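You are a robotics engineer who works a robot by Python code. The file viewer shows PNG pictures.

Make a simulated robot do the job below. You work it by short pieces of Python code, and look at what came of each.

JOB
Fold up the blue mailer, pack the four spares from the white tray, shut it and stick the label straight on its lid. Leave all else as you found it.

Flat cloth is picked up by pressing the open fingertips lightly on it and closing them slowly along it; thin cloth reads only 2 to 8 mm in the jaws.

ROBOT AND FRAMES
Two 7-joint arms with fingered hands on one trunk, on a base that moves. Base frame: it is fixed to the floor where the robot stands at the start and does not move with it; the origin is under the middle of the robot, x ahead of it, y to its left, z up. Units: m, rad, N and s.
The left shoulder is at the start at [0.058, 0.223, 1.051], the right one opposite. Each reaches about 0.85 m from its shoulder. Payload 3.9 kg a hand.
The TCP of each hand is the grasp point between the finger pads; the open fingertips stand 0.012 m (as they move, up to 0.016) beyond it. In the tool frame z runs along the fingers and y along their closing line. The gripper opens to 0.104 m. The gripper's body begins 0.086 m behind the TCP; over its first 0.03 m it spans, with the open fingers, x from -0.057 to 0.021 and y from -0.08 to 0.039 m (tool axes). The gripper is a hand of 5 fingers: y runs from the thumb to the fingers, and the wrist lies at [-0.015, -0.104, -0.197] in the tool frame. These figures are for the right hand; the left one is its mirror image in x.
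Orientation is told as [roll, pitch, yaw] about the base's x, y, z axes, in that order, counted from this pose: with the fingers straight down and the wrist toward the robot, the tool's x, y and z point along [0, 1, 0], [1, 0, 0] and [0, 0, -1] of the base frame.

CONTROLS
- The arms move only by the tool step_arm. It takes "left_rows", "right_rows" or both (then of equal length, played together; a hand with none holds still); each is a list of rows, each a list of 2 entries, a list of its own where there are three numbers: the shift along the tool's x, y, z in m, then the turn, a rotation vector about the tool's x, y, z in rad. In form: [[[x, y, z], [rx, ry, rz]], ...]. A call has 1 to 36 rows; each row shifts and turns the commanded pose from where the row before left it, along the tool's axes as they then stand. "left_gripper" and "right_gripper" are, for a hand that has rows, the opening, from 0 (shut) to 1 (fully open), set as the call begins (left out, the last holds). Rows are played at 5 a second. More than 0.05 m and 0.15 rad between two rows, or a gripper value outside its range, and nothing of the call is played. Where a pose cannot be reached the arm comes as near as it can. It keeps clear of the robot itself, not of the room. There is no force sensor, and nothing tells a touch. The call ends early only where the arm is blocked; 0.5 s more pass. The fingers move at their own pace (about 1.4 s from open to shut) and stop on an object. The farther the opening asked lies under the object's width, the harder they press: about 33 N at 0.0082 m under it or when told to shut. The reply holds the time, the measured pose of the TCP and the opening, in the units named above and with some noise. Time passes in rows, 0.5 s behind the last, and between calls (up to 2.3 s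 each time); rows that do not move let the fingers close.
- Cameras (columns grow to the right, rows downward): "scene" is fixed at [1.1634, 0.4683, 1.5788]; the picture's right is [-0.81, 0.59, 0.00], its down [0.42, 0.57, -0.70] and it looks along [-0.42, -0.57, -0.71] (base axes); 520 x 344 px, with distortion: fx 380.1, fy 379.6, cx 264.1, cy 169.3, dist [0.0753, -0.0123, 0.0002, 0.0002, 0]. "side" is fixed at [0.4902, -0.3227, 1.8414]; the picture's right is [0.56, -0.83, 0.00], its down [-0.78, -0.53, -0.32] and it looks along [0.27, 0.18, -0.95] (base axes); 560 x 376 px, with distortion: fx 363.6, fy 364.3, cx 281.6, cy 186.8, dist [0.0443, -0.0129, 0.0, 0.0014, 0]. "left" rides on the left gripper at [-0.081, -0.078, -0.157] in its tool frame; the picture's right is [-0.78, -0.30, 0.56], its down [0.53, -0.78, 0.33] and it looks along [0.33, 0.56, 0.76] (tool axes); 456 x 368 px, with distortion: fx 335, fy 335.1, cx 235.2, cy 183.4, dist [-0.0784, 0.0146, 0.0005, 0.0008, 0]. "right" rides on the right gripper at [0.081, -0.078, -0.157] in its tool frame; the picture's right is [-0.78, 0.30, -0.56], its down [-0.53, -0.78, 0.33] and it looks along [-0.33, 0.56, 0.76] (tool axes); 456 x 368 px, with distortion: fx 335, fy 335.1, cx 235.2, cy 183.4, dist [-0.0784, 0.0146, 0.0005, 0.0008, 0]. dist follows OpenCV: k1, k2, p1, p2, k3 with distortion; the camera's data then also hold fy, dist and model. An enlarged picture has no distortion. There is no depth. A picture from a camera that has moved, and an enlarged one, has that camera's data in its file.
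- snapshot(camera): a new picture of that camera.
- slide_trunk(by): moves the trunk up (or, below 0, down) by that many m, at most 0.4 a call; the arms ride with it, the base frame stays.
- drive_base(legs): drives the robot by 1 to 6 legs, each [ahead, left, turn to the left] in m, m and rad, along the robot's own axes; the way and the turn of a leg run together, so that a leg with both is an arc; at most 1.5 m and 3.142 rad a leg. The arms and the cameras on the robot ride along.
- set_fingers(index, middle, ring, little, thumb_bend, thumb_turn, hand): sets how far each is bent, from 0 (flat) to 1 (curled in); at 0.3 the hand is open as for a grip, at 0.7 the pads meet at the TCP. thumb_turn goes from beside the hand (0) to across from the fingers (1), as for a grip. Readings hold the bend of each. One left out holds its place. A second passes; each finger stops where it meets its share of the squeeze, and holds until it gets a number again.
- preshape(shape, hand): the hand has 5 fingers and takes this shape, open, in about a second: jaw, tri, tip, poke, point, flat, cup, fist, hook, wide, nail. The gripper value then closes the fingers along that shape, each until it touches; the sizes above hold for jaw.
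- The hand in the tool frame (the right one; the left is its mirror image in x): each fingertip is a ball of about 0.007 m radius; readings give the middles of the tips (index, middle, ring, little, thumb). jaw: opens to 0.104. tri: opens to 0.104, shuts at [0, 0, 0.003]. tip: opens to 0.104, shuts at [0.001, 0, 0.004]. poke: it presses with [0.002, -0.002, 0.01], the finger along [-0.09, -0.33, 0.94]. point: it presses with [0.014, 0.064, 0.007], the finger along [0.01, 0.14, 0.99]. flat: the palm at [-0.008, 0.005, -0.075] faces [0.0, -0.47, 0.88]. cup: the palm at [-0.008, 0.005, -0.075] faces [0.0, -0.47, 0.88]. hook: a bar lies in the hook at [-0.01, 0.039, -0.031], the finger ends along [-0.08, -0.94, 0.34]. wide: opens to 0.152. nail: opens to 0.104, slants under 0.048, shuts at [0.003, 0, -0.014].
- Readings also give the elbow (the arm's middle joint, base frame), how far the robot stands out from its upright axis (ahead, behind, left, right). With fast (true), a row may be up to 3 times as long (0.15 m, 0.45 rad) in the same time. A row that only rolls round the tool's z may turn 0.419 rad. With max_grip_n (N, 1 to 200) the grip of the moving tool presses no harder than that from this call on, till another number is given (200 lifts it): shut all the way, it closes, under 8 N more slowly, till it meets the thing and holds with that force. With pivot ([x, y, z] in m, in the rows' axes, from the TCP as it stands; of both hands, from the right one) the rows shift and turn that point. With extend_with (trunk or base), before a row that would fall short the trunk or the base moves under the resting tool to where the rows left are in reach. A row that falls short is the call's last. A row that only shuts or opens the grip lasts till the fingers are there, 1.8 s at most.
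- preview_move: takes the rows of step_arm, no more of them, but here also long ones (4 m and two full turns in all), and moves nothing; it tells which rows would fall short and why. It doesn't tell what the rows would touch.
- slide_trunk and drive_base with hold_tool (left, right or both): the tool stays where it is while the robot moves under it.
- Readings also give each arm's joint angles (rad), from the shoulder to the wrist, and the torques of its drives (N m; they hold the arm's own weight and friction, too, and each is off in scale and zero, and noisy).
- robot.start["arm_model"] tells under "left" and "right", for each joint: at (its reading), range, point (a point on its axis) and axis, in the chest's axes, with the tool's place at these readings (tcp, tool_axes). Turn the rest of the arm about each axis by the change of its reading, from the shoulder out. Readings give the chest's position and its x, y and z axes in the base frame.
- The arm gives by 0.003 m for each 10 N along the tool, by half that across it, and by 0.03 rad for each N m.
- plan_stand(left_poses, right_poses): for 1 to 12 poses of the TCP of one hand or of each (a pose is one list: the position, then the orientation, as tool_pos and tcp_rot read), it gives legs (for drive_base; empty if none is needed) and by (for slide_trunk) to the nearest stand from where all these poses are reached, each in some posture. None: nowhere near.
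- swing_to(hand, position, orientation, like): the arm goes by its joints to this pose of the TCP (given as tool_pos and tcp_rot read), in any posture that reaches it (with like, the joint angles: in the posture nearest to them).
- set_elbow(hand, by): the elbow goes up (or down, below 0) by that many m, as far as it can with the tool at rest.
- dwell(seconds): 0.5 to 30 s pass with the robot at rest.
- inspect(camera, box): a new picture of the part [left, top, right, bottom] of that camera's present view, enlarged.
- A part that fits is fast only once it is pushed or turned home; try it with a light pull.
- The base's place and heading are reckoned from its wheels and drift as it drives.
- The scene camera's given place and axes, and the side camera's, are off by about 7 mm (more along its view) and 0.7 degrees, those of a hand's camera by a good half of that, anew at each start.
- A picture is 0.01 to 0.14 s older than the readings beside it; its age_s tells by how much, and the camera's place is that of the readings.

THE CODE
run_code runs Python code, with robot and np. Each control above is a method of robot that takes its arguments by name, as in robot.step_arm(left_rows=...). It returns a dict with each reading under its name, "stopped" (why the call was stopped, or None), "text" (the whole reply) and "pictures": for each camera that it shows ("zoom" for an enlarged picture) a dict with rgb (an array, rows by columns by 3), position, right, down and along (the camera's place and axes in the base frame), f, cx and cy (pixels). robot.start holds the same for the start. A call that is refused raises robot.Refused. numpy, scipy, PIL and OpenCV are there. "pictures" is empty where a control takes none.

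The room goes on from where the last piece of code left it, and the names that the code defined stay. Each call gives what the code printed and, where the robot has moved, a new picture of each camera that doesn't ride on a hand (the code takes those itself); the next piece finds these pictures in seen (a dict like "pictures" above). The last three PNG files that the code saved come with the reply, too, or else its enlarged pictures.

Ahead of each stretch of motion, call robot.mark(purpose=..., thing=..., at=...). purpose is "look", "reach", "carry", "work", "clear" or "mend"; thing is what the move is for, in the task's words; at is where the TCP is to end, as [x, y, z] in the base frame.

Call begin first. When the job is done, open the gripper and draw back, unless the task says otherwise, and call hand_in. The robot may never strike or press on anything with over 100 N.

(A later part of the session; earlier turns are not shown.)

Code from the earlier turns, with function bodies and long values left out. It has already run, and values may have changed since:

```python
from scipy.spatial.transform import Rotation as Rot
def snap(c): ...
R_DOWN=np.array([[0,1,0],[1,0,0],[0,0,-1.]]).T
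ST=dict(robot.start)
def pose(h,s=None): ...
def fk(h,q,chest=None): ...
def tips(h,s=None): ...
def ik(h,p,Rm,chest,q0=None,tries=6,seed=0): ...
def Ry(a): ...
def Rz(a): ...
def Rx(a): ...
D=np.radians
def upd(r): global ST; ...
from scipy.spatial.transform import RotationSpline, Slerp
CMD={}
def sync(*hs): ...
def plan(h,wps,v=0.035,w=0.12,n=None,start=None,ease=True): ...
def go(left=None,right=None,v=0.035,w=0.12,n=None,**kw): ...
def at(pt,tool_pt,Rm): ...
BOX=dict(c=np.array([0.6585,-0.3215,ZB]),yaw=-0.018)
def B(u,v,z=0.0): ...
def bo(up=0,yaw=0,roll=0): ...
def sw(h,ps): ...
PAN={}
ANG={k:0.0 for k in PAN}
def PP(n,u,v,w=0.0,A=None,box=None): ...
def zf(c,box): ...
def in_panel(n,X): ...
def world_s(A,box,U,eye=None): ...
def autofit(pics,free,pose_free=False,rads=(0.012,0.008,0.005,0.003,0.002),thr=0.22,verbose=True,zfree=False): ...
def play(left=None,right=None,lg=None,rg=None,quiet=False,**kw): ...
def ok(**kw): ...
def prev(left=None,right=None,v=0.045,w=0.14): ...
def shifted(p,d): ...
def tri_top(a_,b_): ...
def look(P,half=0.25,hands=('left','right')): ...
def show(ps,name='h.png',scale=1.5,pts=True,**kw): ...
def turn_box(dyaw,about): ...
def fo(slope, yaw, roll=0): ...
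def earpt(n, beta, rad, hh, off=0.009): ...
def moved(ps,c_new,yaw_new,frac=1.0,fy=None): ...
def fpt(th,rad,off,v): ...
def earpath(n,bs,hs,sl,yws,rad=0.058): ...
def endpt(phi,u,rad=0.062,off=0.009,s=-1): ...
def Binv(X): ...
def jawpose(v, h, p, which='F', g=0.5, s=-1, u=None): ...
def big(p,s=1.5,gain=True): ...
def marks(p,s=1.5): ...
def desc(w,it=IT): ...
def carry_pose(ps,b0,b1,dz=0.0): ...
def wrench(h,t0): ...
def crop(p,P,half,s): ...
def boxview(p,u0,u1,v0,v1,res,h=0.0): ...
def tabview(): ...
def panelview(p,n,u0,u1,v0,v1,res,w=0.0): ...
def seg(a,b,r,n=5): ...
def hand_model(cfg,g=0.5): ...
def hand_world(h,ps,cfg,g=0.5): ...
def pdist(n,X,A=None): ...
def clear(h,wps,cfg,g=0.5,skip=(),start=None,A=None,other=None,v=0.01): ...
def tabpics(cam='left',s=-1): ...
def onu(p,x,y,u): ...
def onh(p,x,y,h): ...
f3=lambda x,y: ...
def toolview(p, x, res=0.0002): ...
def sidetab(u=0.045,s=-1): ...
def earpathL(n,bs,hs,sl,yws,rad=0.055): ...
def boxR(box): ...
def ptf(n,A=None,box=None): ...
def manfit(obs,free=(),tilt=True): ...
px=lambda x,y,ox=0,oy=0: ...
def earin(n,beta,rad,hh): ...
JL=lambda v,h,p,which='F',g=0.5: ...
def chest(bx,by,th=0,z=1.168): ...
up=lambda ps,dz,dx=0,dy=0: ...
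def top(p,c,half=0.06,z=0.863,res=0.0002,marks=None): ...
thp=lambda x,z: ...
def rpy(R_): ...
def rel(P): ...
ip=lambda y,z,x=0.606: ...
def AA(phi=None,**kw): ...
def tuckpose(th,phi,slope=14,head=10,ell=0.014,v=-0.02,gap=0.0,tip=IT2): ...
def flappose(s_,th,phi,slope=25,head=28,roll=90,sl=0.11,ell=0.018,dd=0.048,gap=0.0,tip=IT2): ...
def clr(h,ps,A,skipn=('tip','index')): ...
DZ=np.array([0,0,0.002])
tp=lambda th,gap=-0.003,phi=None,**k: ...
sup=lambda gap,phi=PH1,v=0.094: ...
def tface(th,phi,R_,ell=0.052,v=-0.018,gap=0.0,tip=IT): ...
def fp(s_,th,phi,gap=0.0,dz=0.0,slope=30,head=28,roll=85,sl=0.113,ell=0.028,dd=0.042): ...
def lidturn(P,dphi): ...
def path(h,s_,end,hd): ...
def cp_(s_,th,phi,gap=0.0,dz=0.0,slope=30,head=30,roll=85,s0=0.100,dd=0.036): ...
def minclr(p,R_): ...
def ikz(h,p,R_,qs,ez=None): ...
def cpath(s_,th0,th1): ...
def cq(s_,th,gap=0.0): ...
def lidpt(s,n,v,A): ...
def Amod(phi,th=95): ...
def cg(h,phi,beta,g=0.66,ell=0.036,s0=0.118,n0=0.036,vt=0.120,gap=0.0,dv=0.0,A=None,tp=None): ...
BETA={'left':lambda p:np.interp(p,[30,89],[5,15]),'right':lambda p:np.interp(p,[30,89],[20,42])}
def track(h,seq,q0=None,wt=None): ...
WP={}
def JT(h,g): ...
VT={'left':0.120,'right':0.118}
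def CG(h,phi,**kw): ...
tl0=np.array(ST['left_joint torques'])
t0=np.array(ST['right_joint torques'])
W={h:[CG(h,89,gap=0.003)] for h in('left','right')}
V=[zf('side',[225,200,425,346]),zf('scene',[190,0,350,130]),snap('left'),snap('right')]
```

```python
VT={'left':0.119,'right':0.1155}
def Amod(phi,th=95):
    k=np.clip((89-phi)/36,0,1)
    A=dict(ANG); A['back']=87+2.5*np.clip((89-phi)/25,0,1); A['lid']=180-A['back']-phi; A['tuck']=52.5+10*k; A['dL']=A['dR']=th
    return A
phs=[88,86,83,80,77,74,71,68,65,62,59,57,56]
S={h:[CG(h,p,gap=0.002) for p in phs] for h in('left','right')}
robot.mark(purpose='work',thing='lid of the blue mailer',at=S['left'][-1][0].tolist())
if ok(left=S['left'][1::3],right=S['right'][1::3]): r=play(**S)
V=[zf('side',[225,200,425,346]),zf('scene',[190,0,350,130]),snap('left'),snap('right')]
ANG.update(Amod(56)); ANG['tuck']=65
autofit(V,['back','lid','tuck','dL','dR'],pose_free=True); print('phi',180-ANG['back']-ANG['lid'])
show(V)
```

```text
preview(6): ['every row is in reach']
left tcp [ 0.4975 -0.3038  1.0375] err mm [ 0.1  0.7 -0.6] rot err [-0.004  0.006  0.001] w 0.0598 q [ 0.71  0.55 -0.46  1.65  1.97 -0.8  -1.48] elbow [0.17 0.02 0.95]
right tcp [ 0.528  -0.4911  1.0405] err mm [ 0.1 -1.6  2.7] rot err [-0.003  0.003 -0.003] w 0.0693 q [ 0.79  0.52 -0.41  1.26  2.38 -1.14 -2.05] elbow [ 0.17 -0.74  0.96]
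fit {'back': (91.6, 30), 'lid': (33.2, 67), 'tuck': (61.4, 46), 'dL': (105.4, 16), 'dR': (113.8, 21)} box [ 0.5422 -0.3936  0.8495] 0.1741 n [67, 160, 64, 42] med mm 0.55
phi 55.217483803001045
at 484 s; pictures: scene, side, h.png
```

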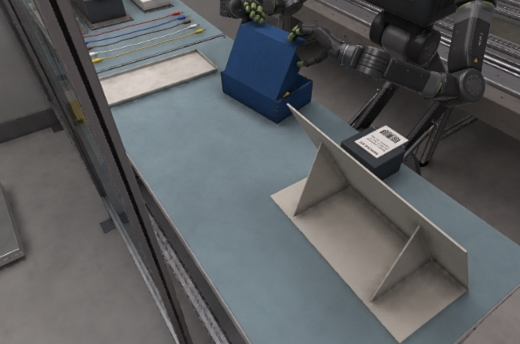

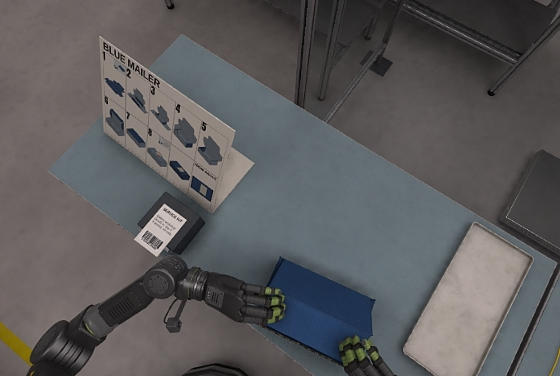

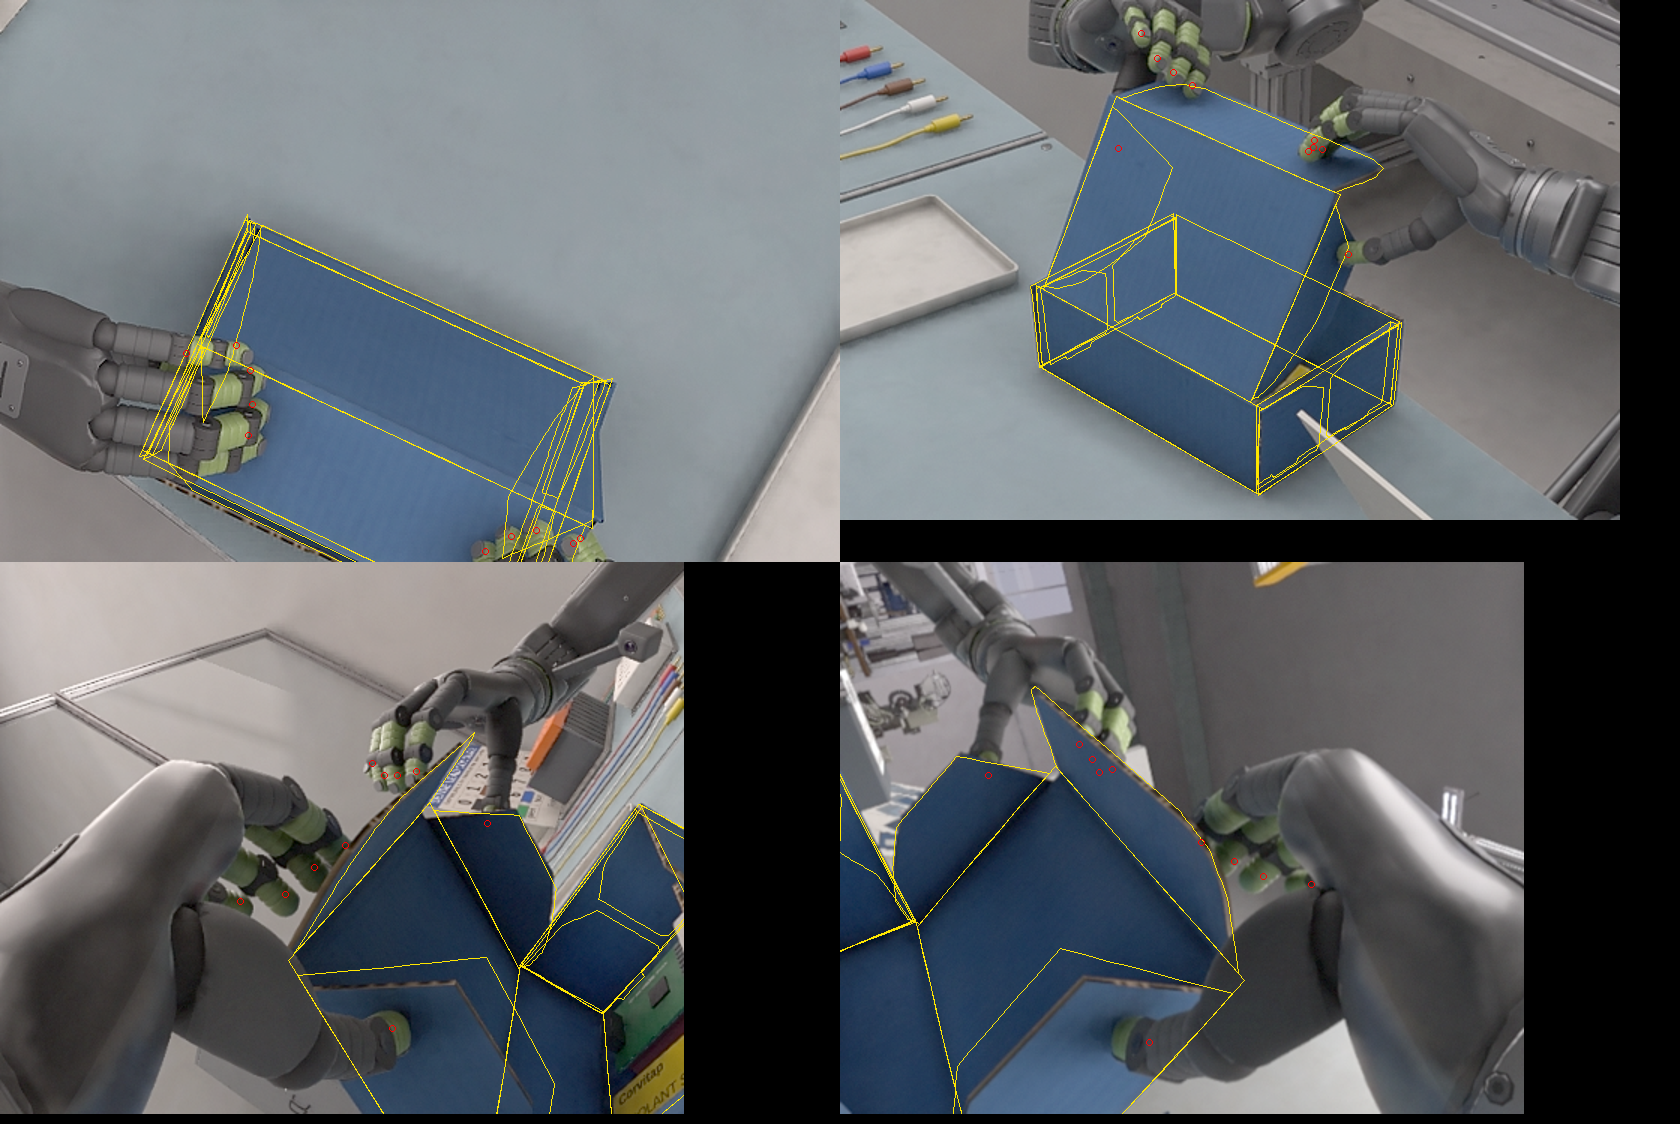

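```python
ANG.update(dL=97,dR=97)
for h in('left','right'):
    p,Rm=pose(h); print(h,((tips(h)-p)@Rm).round(4).tolist())
phs=[55,53,50,47,44,41,38,35,33,32]
S={h:[CG(h,p,gap=0.002) for p in phs] for h in('left','right')}
for h in S:
    X,rr,Nn=hand_world(h,S[h][-1],'jaw',0.66); A=Amod(32)
    print(h,{n:(round(float((pdist(n,X,A)-rr).min()),3),str(Nn[(pdist(n,X,A)-rr).argmin()])) for n in PAN if (pdist(n,X,A)-rr).min()<0.03},'cam',X[Nn=='cam'].round(3).tolist(),'wrist',X[Nn=='wrist'][-1].round(3))
robot.mark(purpose='work',thing='lid of the blue mailer',at=S['left'][-1][0].tolist())
if ok(left=S['left'][::3],right=S['right'][::3]): r=play(**S)
V=[zf('side',[225,235,425,376]),zf('scene',[190,0,350,130]),snap('left'),snap('right')]
ANG.update(Amod(32)); ANG.update(tuck=64,dL=92,dR=92)
autofit(V,['back','lid','tuck'],pose_free=True); print('phi',180-ANG['back']-ANG['lid'])
show(V)
```

```text
left [[-0.0063, 0.0377, 0.0046], [0.0108, 0.0369, 0.0034], [0.0275, 0.032, 0.0006], [0.0423, 0.0337, -0.0118], [0.0008, -0.0387, 0.0028]]
right [[0.0065, 0.0411, 0.0044], [-0.0114, 0.0421, 0.0038], [-0.0264, 0.0421, 0.0002], [-0.0427, 0.0432, -0.0132], [-0.0001, -0.0433, 0.0029]]
left {'lid': (0.017, 'fing'), 'tuck': (0.004, 'fing'), 'outL': (0.028, 'thumb'), 'brL': (0.027, 'thumb'), 'inL': (0.027, 'thumb'), 'dL': (0.001, 'thumb')} cam [[0.341, -0.17, 0.933], [0.329, -0.148, 0.925]] wrist [ 0.384 -0.103  1.005]
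right {'lid': (0.021, 'fing'), 'tuck': (0.005, 'fing'), 'outR': (0.028, 'thumb'), 'brR': (0.027, 'thumb'), 'inR': (0.027, 'thumb'), 'dR': (-0.003, 'thumb')} cam [[0.417, -0.647, 0.892], [0.411, -0.669, 0.879]] wrist [ 0.462 -0.715  0.961]
preview(5): ['every row is in reach']
left tcp [ 0.4621 -0.3115  0.9842] err mm [-0.8 -0.3 -0.2] rot err [-0.002  0.001 -0.005] w 0.0596 q [ 0.5   0.49 -0.37  1.72  1.97 -0.88 -1.99] elbow [0.12 0.01 0.91]
right tcp [ 0.4959 -0.4952  0.9849] err mm [1.7 0.  1.1] rot err [-0.005 -0.005 -0.002] w 0.0675 q [ 0.7   0.48 -0.35  1.16  2.39 -1.42 -2.49] elbow [ 0.16 -0.73  0.94]
fit {'back': (92.1, 30), 'lid': (52.4, 74), 'tuck': (71.2, 23)} box [ 0.5425 -0.3936  0.8495] 0.1724 n [71, 151, 40, 58] med mm 0.42
phi 35.49497354471354
at 487 s; pictures: scene, side, h.png
```

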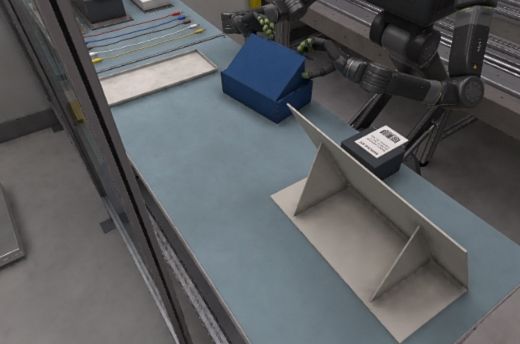

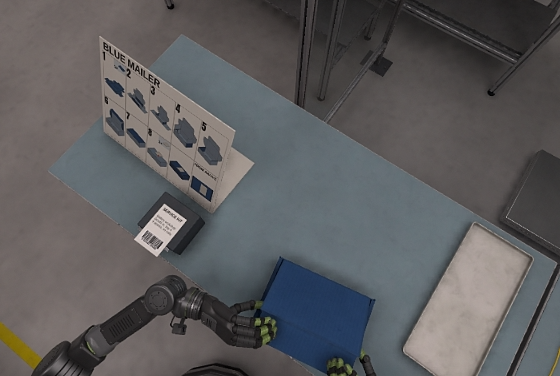

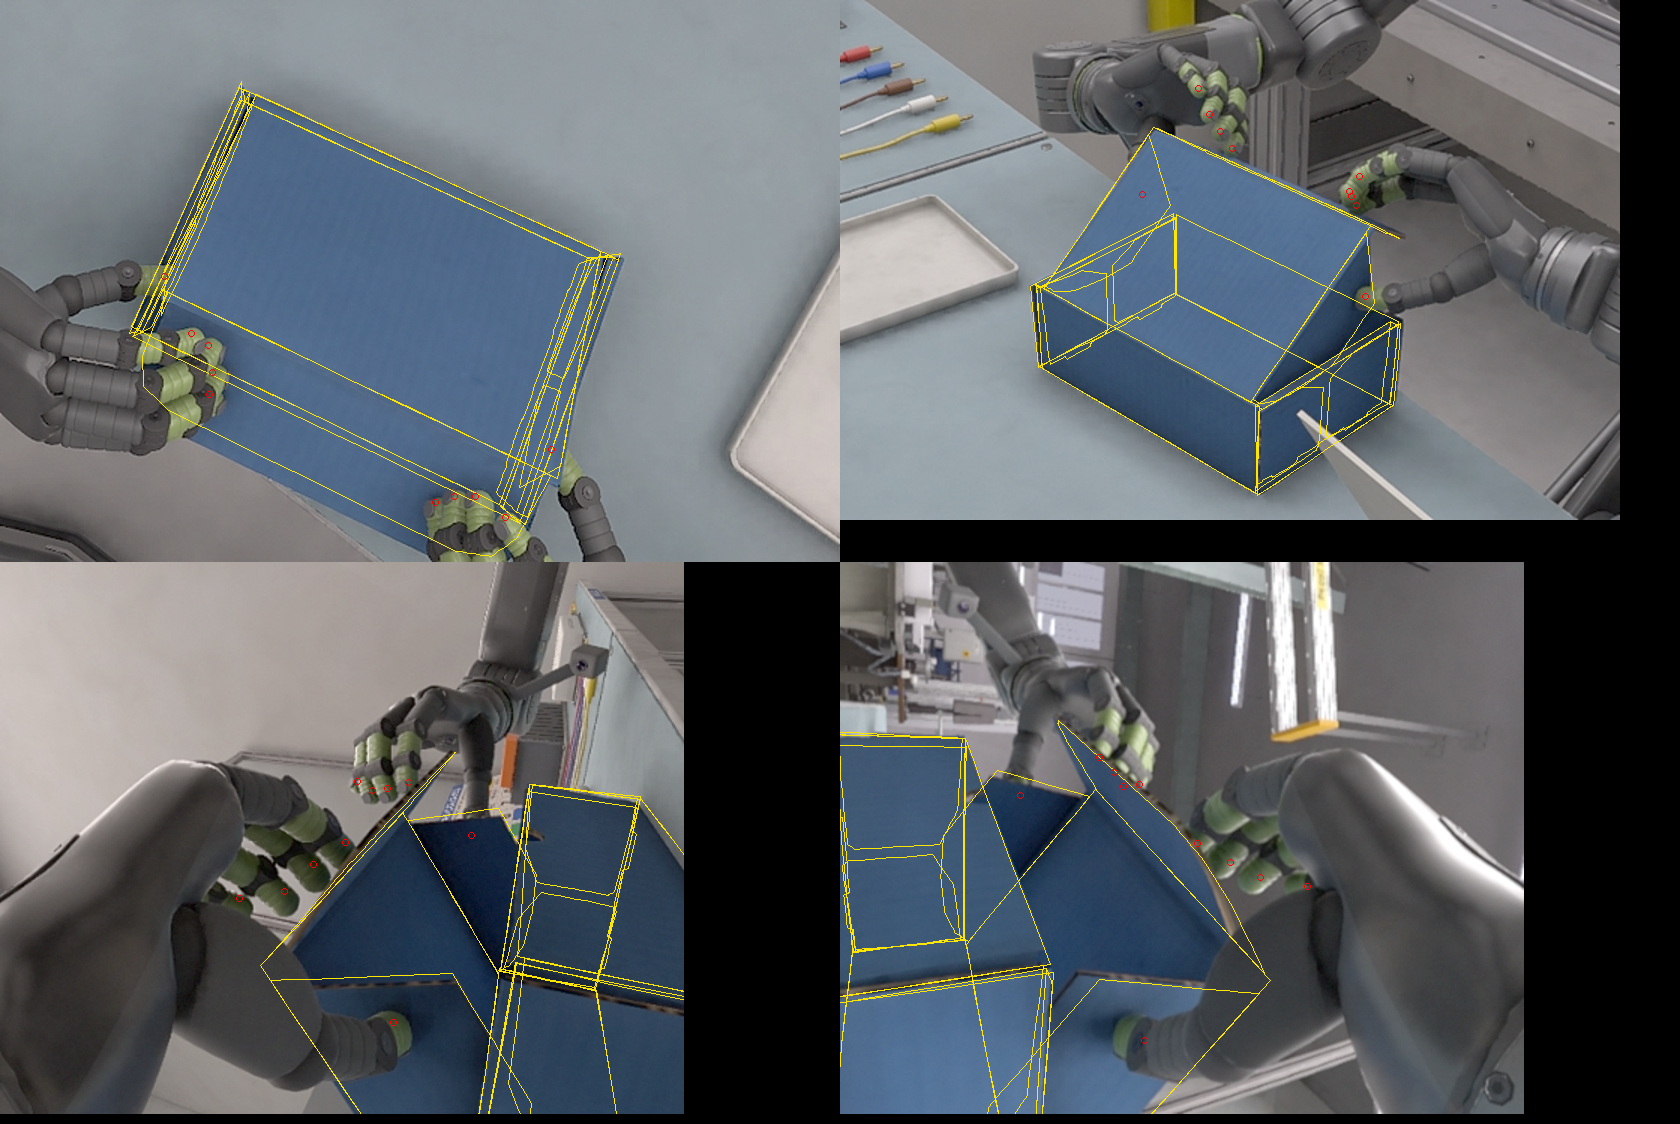

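```python
V2=V+[zf('side',[270,270,390,360]),zf('scene',[215,25,325,125])]
ANG.update(Amod(32)); ANG.update(back=91,lid=57,tuck=63,dL=93,dR=96)
autofit(V2,['back','lid','tuck','dL','dR'],pose_free=False,rads=(0.004,0.003,0.002)); print('phi',180-ANG['back']-ANG['lid'])
for h in('left','right'):
    T_=tips(h); print(h,'tips box',np.array([Binv(t-DZ) for t in T_]).round(4).tolist(),'d tuck',pdist('tuck',T_-DZ).round(4))
print(wrench('left',tl0).round(1),wrench('right',t0).round(1))
show(V2[2:],scale=2)
```

```text
fit {'back': (92.0, 60), 'lid': (55.6, 123), 'tuck': (61.8, 27), 'dL': (107.5, 6), 'dR': (111.5, 36)} box [ 0.5425 -0.3936  0.8495] 0.1724 n [88, 147, 40, 41, 48, 132] med mm 0.44
phi 32.382877263648396
left tips box [[-0.0871, 0.0667, 0.1474], [-0.0763, 0.0702, 0.1603], [-0.0644, 0.0774, 0.1712], [-0.0626, 0.0876, 0.1875], [-0.0428, 0.1163, 0.1101]] d tuck [0.0059 0.0118 0.0155 0.0295 0.0491]
right tips box [[-0.0862, -0.0614, 0.1502], [-0.0788, -0.0668, 0.1656], [-0.0742, -0.074, 0.1784], [-0.0763, -0.0881, 0.1941], [-0.0378, -0.1158, 0.1099]] d tuck [0.0079 0.0177 0.0266 0.0412 0.0516]
[-3.5 -0.7 -5.4] [-9.5 -2.5 -4.1]
at 487 s; pictures: none, as the robot has not moved
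```

```python
ANG.update(dL=95,dR=95); A_now=dict(ANG)
def AT(phi,th,back=90):
    A=dict(ANG); A.update(back=back,lid=180-back-phi,tuck=th,dL=88,dR=88); return A
def fingers_t(g):
    y=0.007+0.053*g
    return np.array([[0.0064,y,0.0043],[-0.0113,y,0.0039],[-0.027,y,0.0002],[-0.0427,y+0.001,-0.013]]),np.array([0,-y,0.003])
from scipy.optimize import brentq
def fg(phi,th,rho=35,psi=0,g=0.6,ell=0.042,v=0.005,gt=0.0,gf=0.0,back=90,tilt=None):
    A=AT(phi,th,back); F,Tt=fingers_t(g); T=PP('tuck',0.31+ell,v,-0.002-0.0075-gt,A)
    Rl,tl_=ptf('lid',A)
    def mk(t): return at(T,Tt,Rz(BOX['yaw']+D(psi))@Ry(-D(t))@Rx(D(rho))@R_DOWN)
    def f(t):
        p,Rm=mk(t); return (-((p+F@Rm.T-tl_)@Rl)[:,2]).min()-0.0095-gf
    t=brentq(f,-40,85) if tilt is None else tilt
    p,Rm=mk(t); L=(p+F@Rm.T-tl_)@Rl
    return (p+DZ,Rm),t,L
for rho in(0,25,40,55):
    for (phi,th) in((33,62),(32,103),(15,96)):
        ps,t,L=fg(phi,th,rho); q,e,m,el=ik('right',ps[0],ps[1],None,q0=[0.6,0.5,-0.3,1.8,2.4,-0.8,-1.5],tries=1)
        print(rho,phi,th,'tilt %.0f'%t,'z',(Rz(-BOX['yaw'])@ps[1][:,2]).round(2),'s',(L[:,0]-0.1555).round(3),'w',L[:,2].round(3),'sw %.2f'%sw('right',ps),'err %.3f m %.2f'%(e,m),q.round(2),el.round(2))
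```

```text
0 33 62 tilt 1 z [ 0.01 -0.   -1.  ] s [0.117 0.118 0.12  0.126] w [-0.009 -0.01  -0.013 -0.024] sw 0.45 err 0.000 m 0.71 [ 1.69  0.45 -1.55  1.7   1.05 -1.3   1.13] [ 0.27 -0.71  1.19]
0 32 103 tilt 12 z [ 0.2   0.   -0.98] s [0.097 0.097 0.1   0.108] w [-0.009 -0.01  -0.012 -0.023] sw 0.43 err 0.000 m 0.72 [ 1.51  0.48 -1.46  1.79  0.72 -1.29  1.2 ] [ 0.26 -0.72  1.13]
0 15 96 tilt 28 z [ 0.47 -0.   -0.88] s [0.102 0.102 0.105 0.113] w [-0.01  -0.01  -0.012 -0.023] sw 0.38 err 0.000 m 0.53 [ 0.77  0.36 -0.88  1.99  0.   -1.32  0.84] [ 0.18 -0.68  0.94]
25 33 62 tilt 6 z [ 0.1   0.42 -0.9 ] s [0.123 0.119 0.117 0.119] w [-0.018 -0.012 -0.01  -0.014] sw 0.42 err 0.000 m 0.71 [ 1.36  0.65 -1.21  1.8   1.02 -1.04  1.1 ] [ 0.23 -0.77  1.1 ]
25 32 103 tilt 17 z [ 0.26  0.42 -0.87] s [0.104 0.099 0.097 0.1  ] w [-0.016 -0.012 -0.009 -0.014] sw 0.41 err 0.000 m 0.67 [ 1.13  0.63 -1.07  1.85  0.74 -0.95  1.07] [ 0.21 -0.76  1.04]
25 15 96 tilt 34 z [ 0.5   0.42 -0.76] s [0.109 0.104 0.102 0.105] w [-0.016 -0.012 -0.01  -0.014] sw 0.38 err 0.000 m 0.00 [ 1.77  0.65 -2.19  1.97  2.86  0.74 -0.7 ] [ 0.23 -0.77  1.19]
40 33 62 tilt 10 z [ 0.14  0.64 -0.75] s [0.128 0.121 0.116 0.115] w [-0.023 -0.015 -0.01  -0.01 ] sw 0.42 err 0.000 m 0.70 [ 1.1   0.69 -0.98  1.81  1.08 -0.84  0.98] [ 0.2  -0.78  1.04]
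40 32 103 tilt 21 z [ 0.27  0.64 -0.72] s [0.11  0.101 0.095 0.095] w [-0.021 -0.014 -0.01  -0.01 ] sw 0.42 err 0.000 m 0.71 [ 0.94  0.66 -0.9   1.81  0.91 -0.67  0.89] [ 0.18 -0.77  1.01]
40 15 96 tilt 37 z [ 0.47  0.64 -0.61] s [0.115 0.106 0.1   0.1  ] w [-0.021 -0.014 -0.01  -0.01 ] sw 0.41 err 0.000 m 0.48 [ 1.41  0.81 -1.83  1.86  2.38  0.43 -0.44] [ 0.2  -0.81  1.11]
55 33 62 tilt 16 z [ 0.16  0.82 -0.55] s [0.135 0.124 0.116 0.111] w [-0.029 -0.019 -0.012 -0.01 ] sw 0.43 err 0.000 m 0.65 [ 1.68  0.81 -1.92  1.76  1.74  0.03  0.78] [ 0.2  -0.81  1.17]
55 32 103 tilt 26 z [ 0.25  0.82 -0.52] s [0.117 0.104 0.095 0.09 ] w [-0.025 -0.017 -0.011 -0.009] sw 0.45 err 0.000 m 0.81 [ 0.82  0.66 -0.83  1.7   1.43 -0.41  0.4 ] [ 0.16 -0.77  0.98]
55 15 96 tilt 42 z [ 0.39  0.82 -0.42] s [0.121 0.109 0.1   0.095] w [-0.025 -0.017 -0.012 -0.009] sw 0.45 err 0.000 m 0.78 [ 0.42  0.38 -0.38  1.67  1.67 -0.54 -0.42] [ 0.1  -0.7   0.89]
at 487 s; pictures: none, as the robot has not moved
```

```python
eu=B(1,0,0)-B(0,0,0); ev=B(0,1,0)-B(0,0,0); ez=np.array([0,0,1.])
def mv(ps,u=0,v=0,h=0): return (ps[0]+u*eu+v*ev+h*ez,ps[1])
def sl(Ra,Rb,t): return Slerp([0,1],Rot.from_matrix([Ra,Rb]))(t).as_matrix()
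G0,t_,L_=fg(32.4,62,rho=20,g=0.55,gt=0.002,gf=0.000,back=91.5,v=0.0); print(t_,Binv(G0[0]),(L_[:,0]-0.1555).round(3))
c0=CMD['right']; print(Binv(c0[0]),np.degrees(Rot.from_matrix(c0[1].T@G0[1]).magnitude()))
w1=mv((c0[0],sl(c0[1],G0[1],0.06)),-0.008,-0.025,0.030)
w2=(B(-0.062,-0.095,0.205),sl(c0[1],G0[1],0.45))
w3=(B(-0.060,-0.035,0.200),sl(c0[1],G0[1],0.88))
w4=mv(G0,0,-0.004,0.022)
WR=[w1,w2,w3,w4,G0]
Lw=hand_world('left',CMD['left'],'jaw',0.6)
print(clear('right',WR[1:],'jaw',g=0.55,start=w1,other=Lw)); print(clear('right',WR[:1],'jaw',g=0.6,other=Lw))
print(track('right',plan('right',WR,0.03,0.13))[::2].round(2))
print(prev(right=WR)['text'][:100])
def stop_pose(yaw=-55,tilt=8,roll=0,v=0.05,h=0.058,gap=0.001,g=1.0,uw=0.0835):
    F,Tt=fingers_t(g); It=F[0]*[-1,1,1]
    return at(B(uw+0.0075+gap,v,h)+DZ,It,bo(tilt,yaw,roll))
for yaw,tilt,roll,v in[(-55,8,0,0.05),(-50,0,0,0.055),(-60,5,0,0.045),(-60,5,10,0.045),(-60,5,-10,0.045),(-70,5,-10,0.04)]:
    ps=stop_pose(yaw,tilt,roll,v); X,rr,Nn=hand_world('left',ps,'jaw',1.0); A=AT(32,62,88)
    o={n:(round(float((pdist(n,X,A)-rr).min()),3),str(Nn[(pdist(n,X,A)-rr).argmin()])) for n in PAN if (pdist(n,X,A)-rr).min()<0.015}
    Y,r2,N2=hand_world('right',fg(15,96,20,g=0.45,v=0)[0],'jaw',0.5); d=np.linalg.norm(X[:,None]-Y[None],axis=2)-rr[:,None]-r2[None]
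    q,e,m,el=ik('left',ps[0],ps[1],None,q0=[1,0.5,-0.6,1.3,1.5,-1,0],tries=1)
    print(yaw,tilt,roll,'thumb',Binv(ps[0]+ps[1]@[0,-0.06,0.002]).round(3),o,'other %.3f'%d.min(),Nn[np.unravel_index(d.argmin(),d.shape)[0]],'sw %.2f'%sw('left',ps),q.round(2),el.round(2))
```

```text
7.379136621767831 [-0.06016178 -0.00102606  0.1579513 ] [0.129 0.126 0.125 0.128]
[-0.06496457 -0.09181808  0.1342746 ] 120.0814291400795
{'lid': ('0.0007', 'fing', '35'), 'tuck': ('0.0027', 'thumb', '35')}
{'tuck': ('0.0062', 'fing', '0'), 'dR': ('0.0004', 'thumb', '0')}
[[ 0.69  0.5  -0.34  1.19  2.4  -1.39 -2.44  0.15 -0.74  0.94]
 [ 0.64  0.6  -0.31  1.39  2.41 -1.17 -2.18  0.13 -0.76  0.95]
 [ 0.6   0.67 -0.33  1.58  2.31 -0.89 -1.85  0.12 -0.78  0.95]
 [ 0.63  0.75 -0.41  1.74  2.09 -0.65 -1.41  0.11 -0.8   0.97]
 [ 0.72  0.83 -0.54  1.85  1.67 -0.5  -0.75  0.12 -0.82  1.  ]
 [ 0.82  0.81 -0.61  1.93  1.19 -0.61 -0.06  0.14 -0.81  1.01]
 [ 0.89  0.72 -0.63  1.96  0.95 -0.89  0.33  0.17 -0.79  1.01]
 [ 0.99  0.6  -0.66  1.94  0.86 -1.17  0.59  0.2  -0.76  1.01]
 [ 1.06  0.47 -0.71  1.87  0.81 -1.4   0.81  0.23 -0.72  1.02]
 [ 1.03  0.45 -0.74  1.85  0.77 -1.4   0.86  0.22 -0.71  1.01]]
preview(18): ['every row is in reach']
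every row is in reach
right fingertips at the last pose, as now bent (base frame): [[0.522, -0.391, 
-55 8 0 thumb [0.029 0.151 0.046] {'back': (0.001, 'fing'), 'lid': (0.001, 'fing')} other 0.114 cam sw 0.54 [ 1.2   0.46 -1.07  1.23  1.23 -0.94 -0.16] [ 0.26 -0.01  1.05]
-50 0 0 thumb [0.02  0.151 0.062] {'back': (0.002, 'fing'), 'lid': (0.002, 'fing')} other 0.097 cam sw 0.54 [ 1.32  0.43 -1.2   1.19  1.22 -1.05  0.01] [ 0.27 -0.02  1.08]
-60 5 0 thumb [0.038 0.152 0.052] {'back': (0.002, 'fing'), 'lid': (0.002, 'fing')} other 0.115 fing sw 0.56 [ 1.26  0.41 -1.08  1.11  1.34 -1.01 -0.32] [ 0.27 -0.03  1.06]
-60 5 10 thumb [0.037 0.152 0.053] {'back': (-0.001, 'fing'), 'lid': (-0.001, 'fing')} other 0.099 cam sw 0.53 [ 1.25  0.44 -1.14  1.26  1.12 -0.96 -0.18] [ 0.26 -0.02  1.06]
-60 5 -10 thumb [0.038 0.152 0.051] {'back': (0.003, 'fing'), 'lid': (0.004, 'fing')} other 0.129 fing sw 0.58 [ 1.26  0.35 -1.    0.91  1.5  -1.09 -0.46] [ 0.27 -0.04  1.06]
-70 5 -10 thumb [0.057 0.155 0.051] {'back': (0.003, 'fing'), 'lid': (0.004, 'fing')} other 0.130 fing sw 0.62 [ 1.33  0.21 -0.94  0.58  1.59 -1.22 -0.82] [ 0.29 -0.09  1.08]
at 487 s; pictures: scene, side
```

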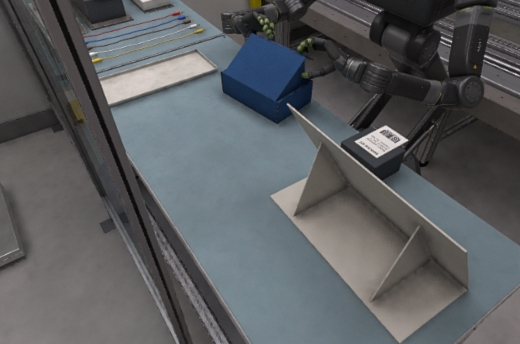

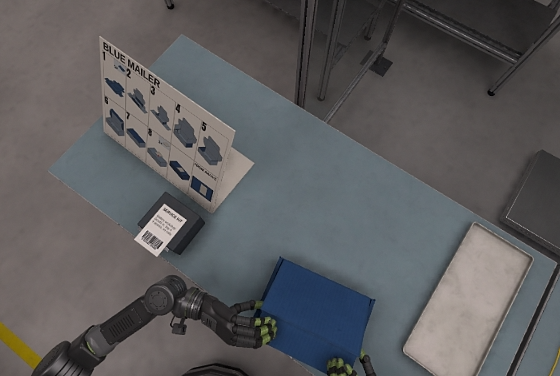

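```python
G0,t_,L_=fg(32.4,62,rho=20,g=0.66,gt=0.003,gf=0.0005,back=91.5,v=0.0); print(t_,Binv(G0[0]),(L_[:,0]-0.1555).round(3))
w1=mv((c0[0],sl(c0[1],G0[1],0.06)),-0.008,-0.025,0.030)
w2=(B(-0.062,-0.095,0.207),sl(c0[1],G0[1],0.45))
w3=(B(-0.057,-0.035,0.200),sl(c0[1],G0[1],0.88))
w4=mv(G0,0,-0.004,0.022)
WR=[w1,w2,w3,w4]
print(clear('right',WR[1:],'jaw',g=0.66,start=w1,other=Lw))
robot.mark(purpose='reach',thing='tuck flap and lid of the blue mailer',at=G0[0].tolist())
seq=plan('right',WR,0.025,0.13); seq+=[mv(G0,0,-0.002,0.012),mv(G0,0,-0.001,0.005),mv(G0,0,0,0.001),G0]
if ok(right=WR+[G0]): r=play(right=seq)
V=[zf('side',[225,235,425,376]),zf('scene',[190,0,350,130]),snap('left'),snap('right')]
autofit(V,['back','lid','tuck'],pose_free=True,rads=(0.005,0.003,0.002)); print('phi',180-ANG['back']-ANG['lid'])
for h in('left','right'):
    T_=tips(h); print(h,ST[h+'_width'],'d tuck',pdist('tuck',T_-DZ).round(4),'d lid',pdist('lid',T_-DZ).round(4))
show(V)
```

```text
1.3969973598802488 [-0.05424547 -0.00102606  0.15522386] [0.116 0.113 0.112 0.115]
{}
preview(18): ['every row is in reach']
right tcp [ 0.4898 -0.4031  1.0075] err mm [0.6 0.8 2.8] rot err [-0.005 -0.003 -0.003] w 0.0676 q [ 1.43  0.6  -1.25  1.75  1.07 -1.16  1.08] elbow [ 0.24 -0.75  1.12]
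fit {'back': (92.1, 44), 'lid': (51.9, 73), 'tuck': (57.2, 24)} box [ 0.5425 -0.3937  0.8495] 0.1723 n [80, 140, 35, 57] med mm 0.46
phi 35.94210072080298
left 0.0595 d tuck [0.0041 0.0026 0.0084 0.023  0.0571] d lid [0.042  0.0263 0.014  0.0233 0.042 ]
right 0.0676 d tuck [0.0385 0.0415 0.0422 0.0403 0.0025] d lid [0.0118 0.008  0.0067 0.0129 0.0488]
at 492 s; pictures: scene, side, h.png
```

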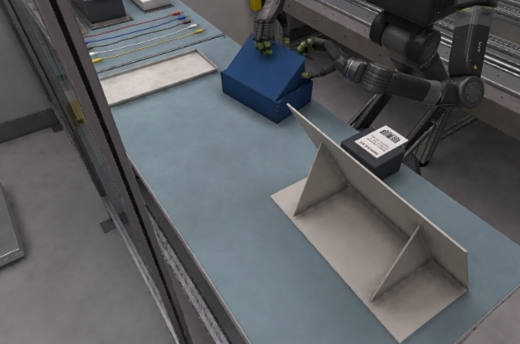

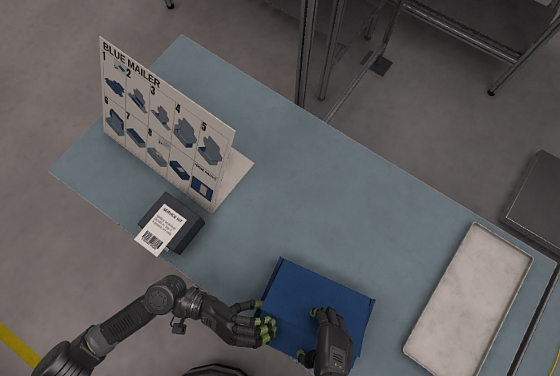

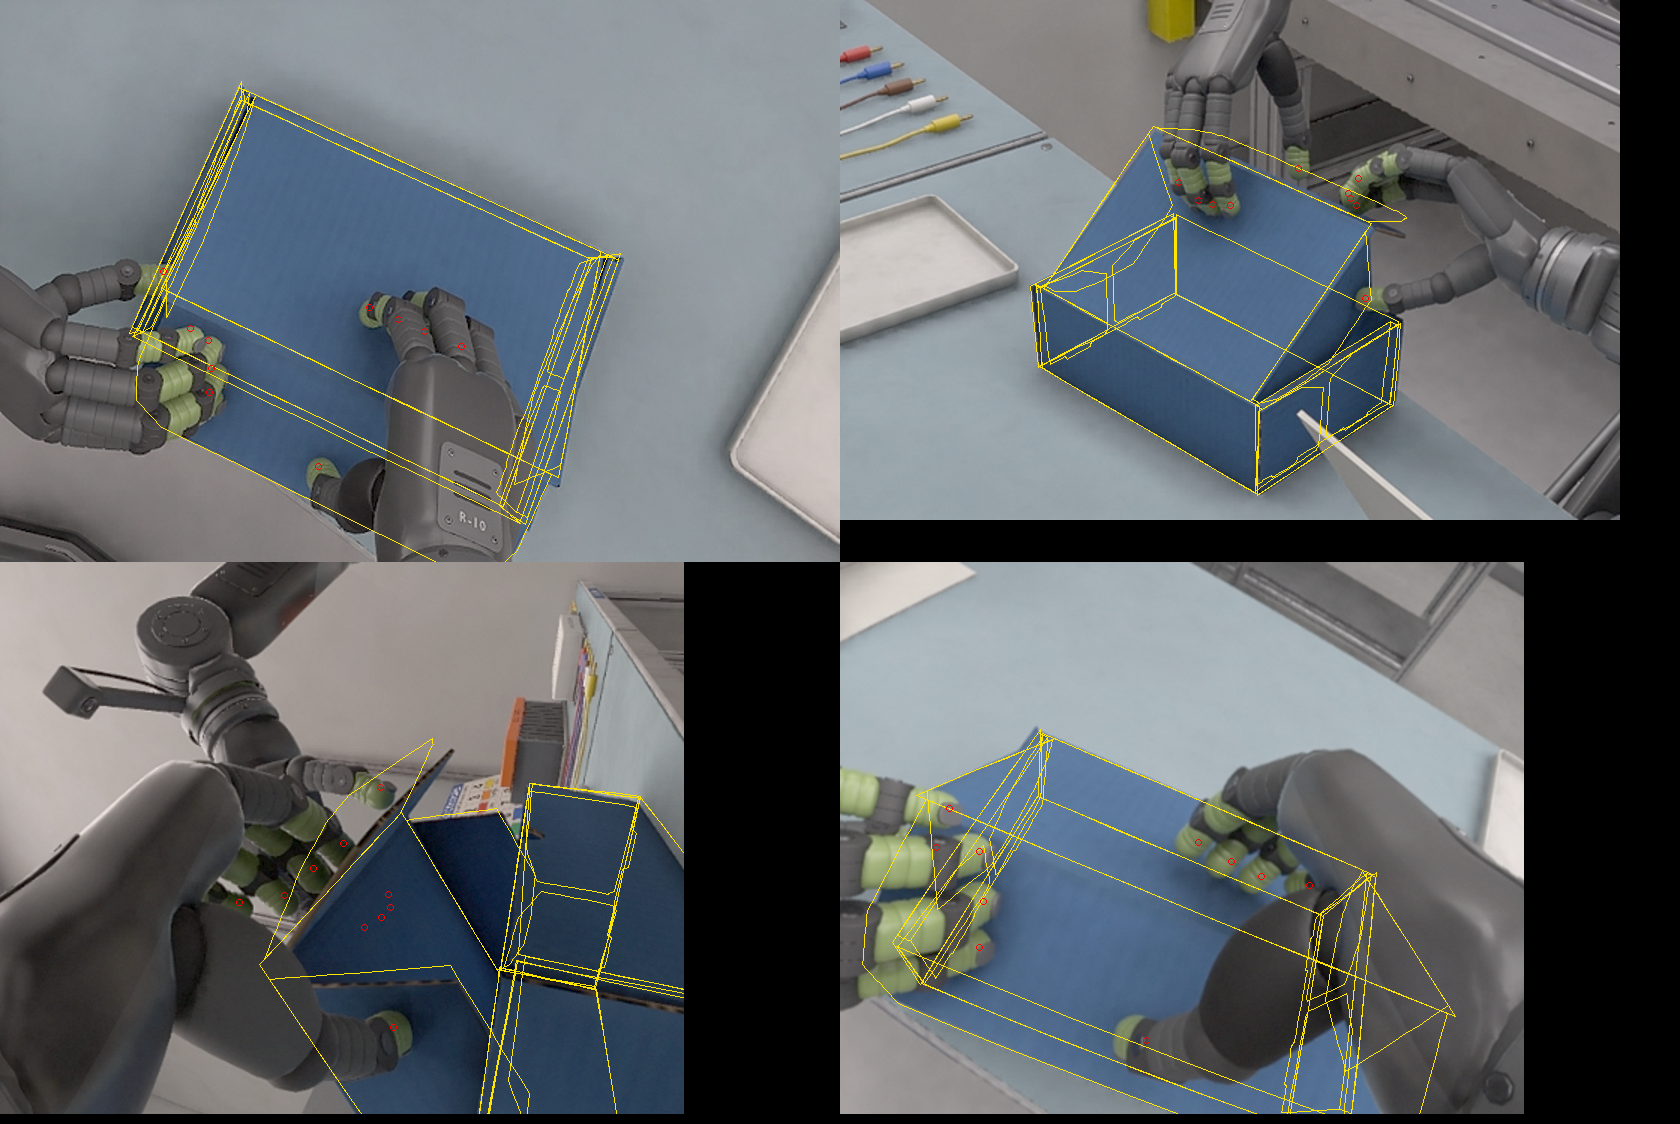

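```python
ANG.update(AT(33.5,63,92)); ANG.update(dL=95,dR=88)
SP=stop_pose(-57,5,-4,v=0.045,gap=0.0)
c1=CMD['left']; print(Binv(c1[0]).round(3),Binv(SP[0]).round(3),np.degrees(Rot.from_matrix(c1[1].T@SP[1]).magnitude()))
l1=mv((c1[0],sl(c1[1],SP[1],0.05)),-0.004,0.032,0.028)
l2=(B(-0.015,0.155,0.178),sl(c1[1],SP[1],0.45))
l3=(B(0.062,0.122,0.135),sl(c1[1],SP[1],0.92))
l4=mv(SP,0.014,0.003,0.020); l5=mv(SP,0.008,0,0.0)
WL=[l1,l2,l3,l4,l5]
Rw=hand_world('right',CMD['right'],'jaw',0.66)
print(clear('left',WL[1:],'jaw',g=1.0,start=l1,other=Rw),clear('left',WL[:1],'jaw',g=1.0,other=Rw))
seq=plan('left',WL,0.025,0.13)+[mv(SP,0.004),mv(SP,0.001),SP]
print(track('left',seq)[::3].round(2))
mn=min(np.linalg.norm(hand_world('left',ps,'jaw',1)[0][:,None]-np.linspace([0.6,-0.03,0.85],[0.75,-0.03,1.114],20)[None],axis=2).min() for ps in seq); print('board',mn)
print(ok(left=WL+[SP]))
```

```text
[-0.064  0.095  0.135] [0.064 0.099 0.059] 82.71898138337588
{} {}
[[ 0.5   0.51 -0.37  1.76  1.95 -0.86 -1.94  0.12  0.02  0.91]
 [ 0.55  0.65 -0.34  1.87  1.78 -0.83 -1.47  0.12  0.06  0.94]
 [ 0.75  0.65 -0.41  1.8   1.47 -0.95 -0.9   0.16  0.05  0.97]
 [ 0.96  0.52 -0.5   1.59  1.24 -1.17 -0.55  0.22  0.02  1.  ]
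 [ 1.14  0.33 -0.59  1.21  1.1  -1.31 -0.38  0.26 -0.04  1.03]
 [ 1.12  0.25 -0.64  1.03  1.05 -1.23 -0.4   0.27 -0.07  1.02]
 [ 1.08  0.26 -0.64  1.09  1.04 -1.23 -0.37  0.26 -0.06  1.01]]
board 0.21544790963848245
preview(14): ['every row is in reach']
True
at 492 s; pictures: scene, side
```

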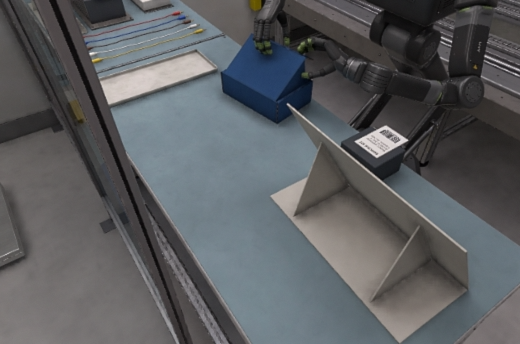

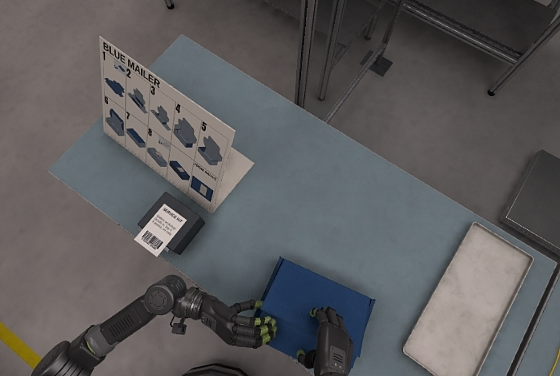

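```python
robot.mark(purpose='reach',thing='back wall of the blue mailer (to steady it)',at=SP[0].tolist())
r=play(left=seq,lg=1.0)
V=[zf('side',[225,235,425,376]),zf('scene',[190,0,350,130]),snap('left'),snap('right')]
ANG.update(dL=88,dR=88,tuck=60)
for h in('left','right'):
    T_=tips(h); print(h,ST[h+'_width'],np.array([Binv(t-DZ) for t in T_]).round(4).tolist())
show(V)
```

```text
left tcp [ 0.5893 -0.2869  0.9066] err mm [ 0.9 -1.8 -1.5] rot err [ 0.    -0.001 -0.   ] w 0.1019 q [ 1.19  0.38 -0.93  1.1   1.26 -1.08 -0.29] elbow [ 0.26 -0.04  1.05]
left 0.1019 [[0.0911, 0.0456, 0.0583], [0.1055, 0.0539, 0.0562], [0.1204, 0.0631, 0.0584], [0.1328, 0.0731, 0.0762], [0.0321, 0.1479, 0.0486]]
right 0.0688 [[-0.0134, 0.0064, 0.1554], [-0.0123, -0.0107, 0.1499], [-0.0123, -0.026, 0.1482], [-0.0115, -0.0459, 0.1554], [-0.0964, 0.0001, 0.1521]]
at 496 s; pictures: scene, side, h.png
```

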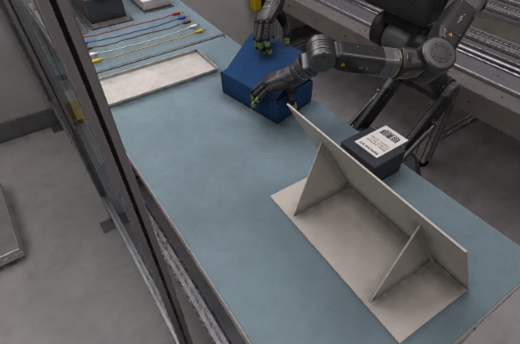

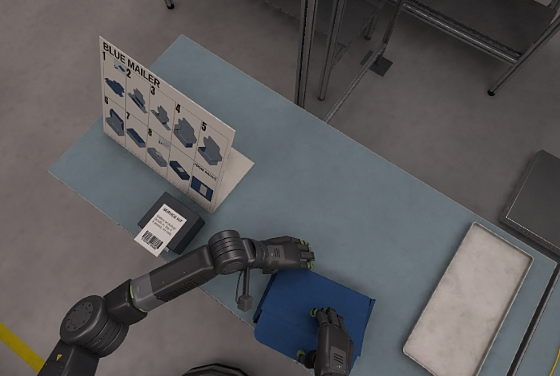

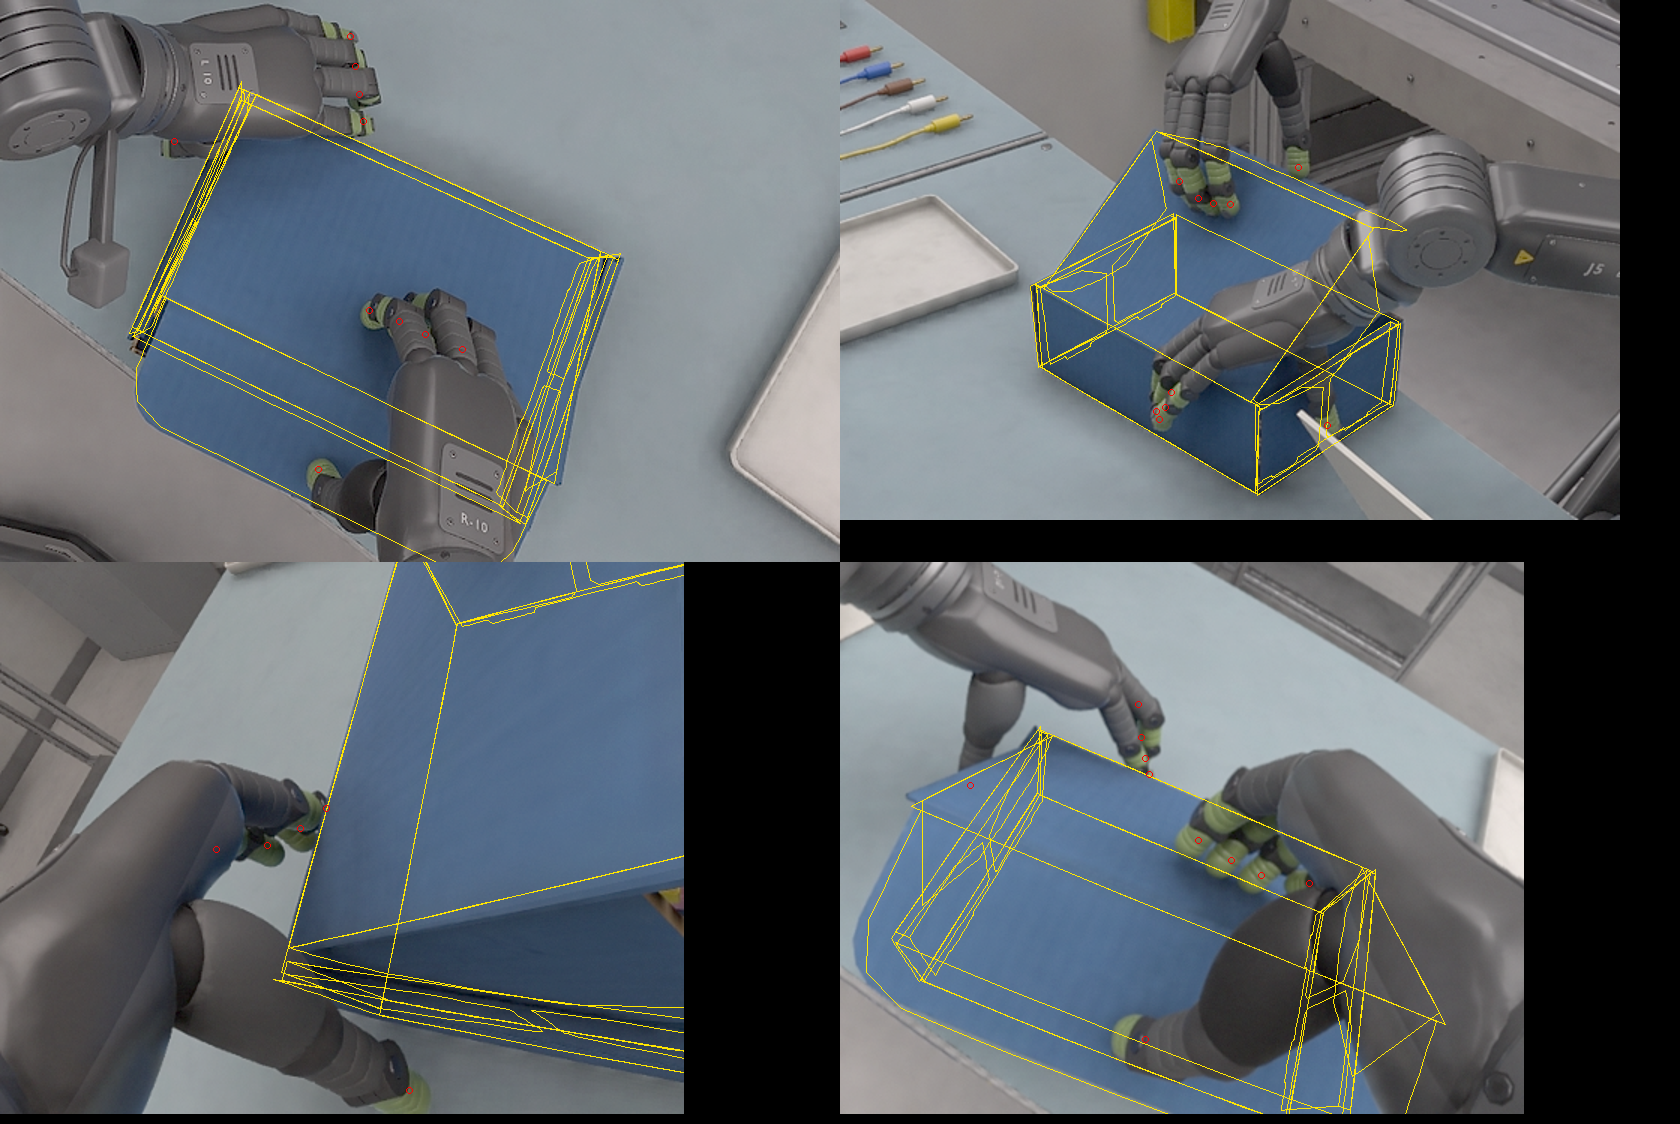

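```python
t0=np.array(ST['right_joint torques']); tl0=np.array(ST['left_joint torques'])
s1=[fg(p,th,20,g=0.57,v=0,back=b,gt=0.001)[0] for p,th,b in[(32.4,68,91.5),(32.2,72,91),(32,76,90.5),(32,80,90),(31.8,84,89.5)]]
s2=[fg(p,th,20,g=0.48,v=0,back=b)[0] for p,th,b in[(31.6,90,89),(31.5,93,88.5),(31.5,96,88),(31.5,99,88),(31.5,101,88)]]
for ps in [G0]+s1+s2: print(Binv(ps[0]).round(4),np.degrees(Rot.from_matrix(G0[1].T@ps[1]).magnitude()).round(1))
robot.mark(purpose='work',thing='tuck flap of the blue mailer',at=s2[-1][0].tolist())
if ok(right=[s1[-1],s2[-1]]):
    r=play(right=s1,rg=0.57)
    if not r['bad']: r=play(right=s2,rg=0.48)
V=[zf('side',[225,235,425,376]),zf('scene',[190,0,350,130]),snap('left'),snap('right')]
ANG.update(AT(31.5,101,88))
for h in('left','right'):
    T_=tips(h); print(h,ST[h+'_width'],np.array([Binv(t-DZ) for t in T_]).round(4).tolist())
print(wrench('left',tl0).round(1),wrench('right',t0).round(1))
show(V)
```

```text
[-0.0542 -0.001   0.1552] 0.0
[-0.0574 -0.001   0.1541] 7.8
[-0.0561 -0.001   0.1519] 9.7
[-0.0545 -0.001   0.1497] 11.4
[-0.0525 -0.001   0.148 ] 12.7
[-0.0506 -0.001   0.1458] 14.1
[-0.0535 -0.001   0.1456] 25.0
[-0.0515 -0.001   0.1441] 25.7
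[-0.0493 -0.001   0.1429] 26.2
[-0.0476 -0.001   0.1417] 26.5
[-0.0463 -0.001   0.1409] 26.6
preview(5): ['every row is in reach']
right tcp [ 0.4927 -0.4032  0.9968] err mm [-0.1  0.2  1.5] rot err [-0.004  0.004 -0.003] w 0.0659 q [ 1.32  0.67 -1.25  1.91  0.75 -1.02  1.19] elbow [ 0.22 -0.77  1.09]
Traceback (most recent call last):
  File "code245", line 8, in <module>
    if not r['bad']: r=play(right=s2,rg=0.48)
                       ~~~~^^^^^^^^^^^^^^^^^^
  File "code39", line 16, in play
    r=upd(robot.step_arm(**a,**kw))
          ~~~~~~~~~~~~~~^^^^^^^^^^
Refused: row 1 steps farther than a row can; nothing moved
at 498 s; pictures: scene, side
```

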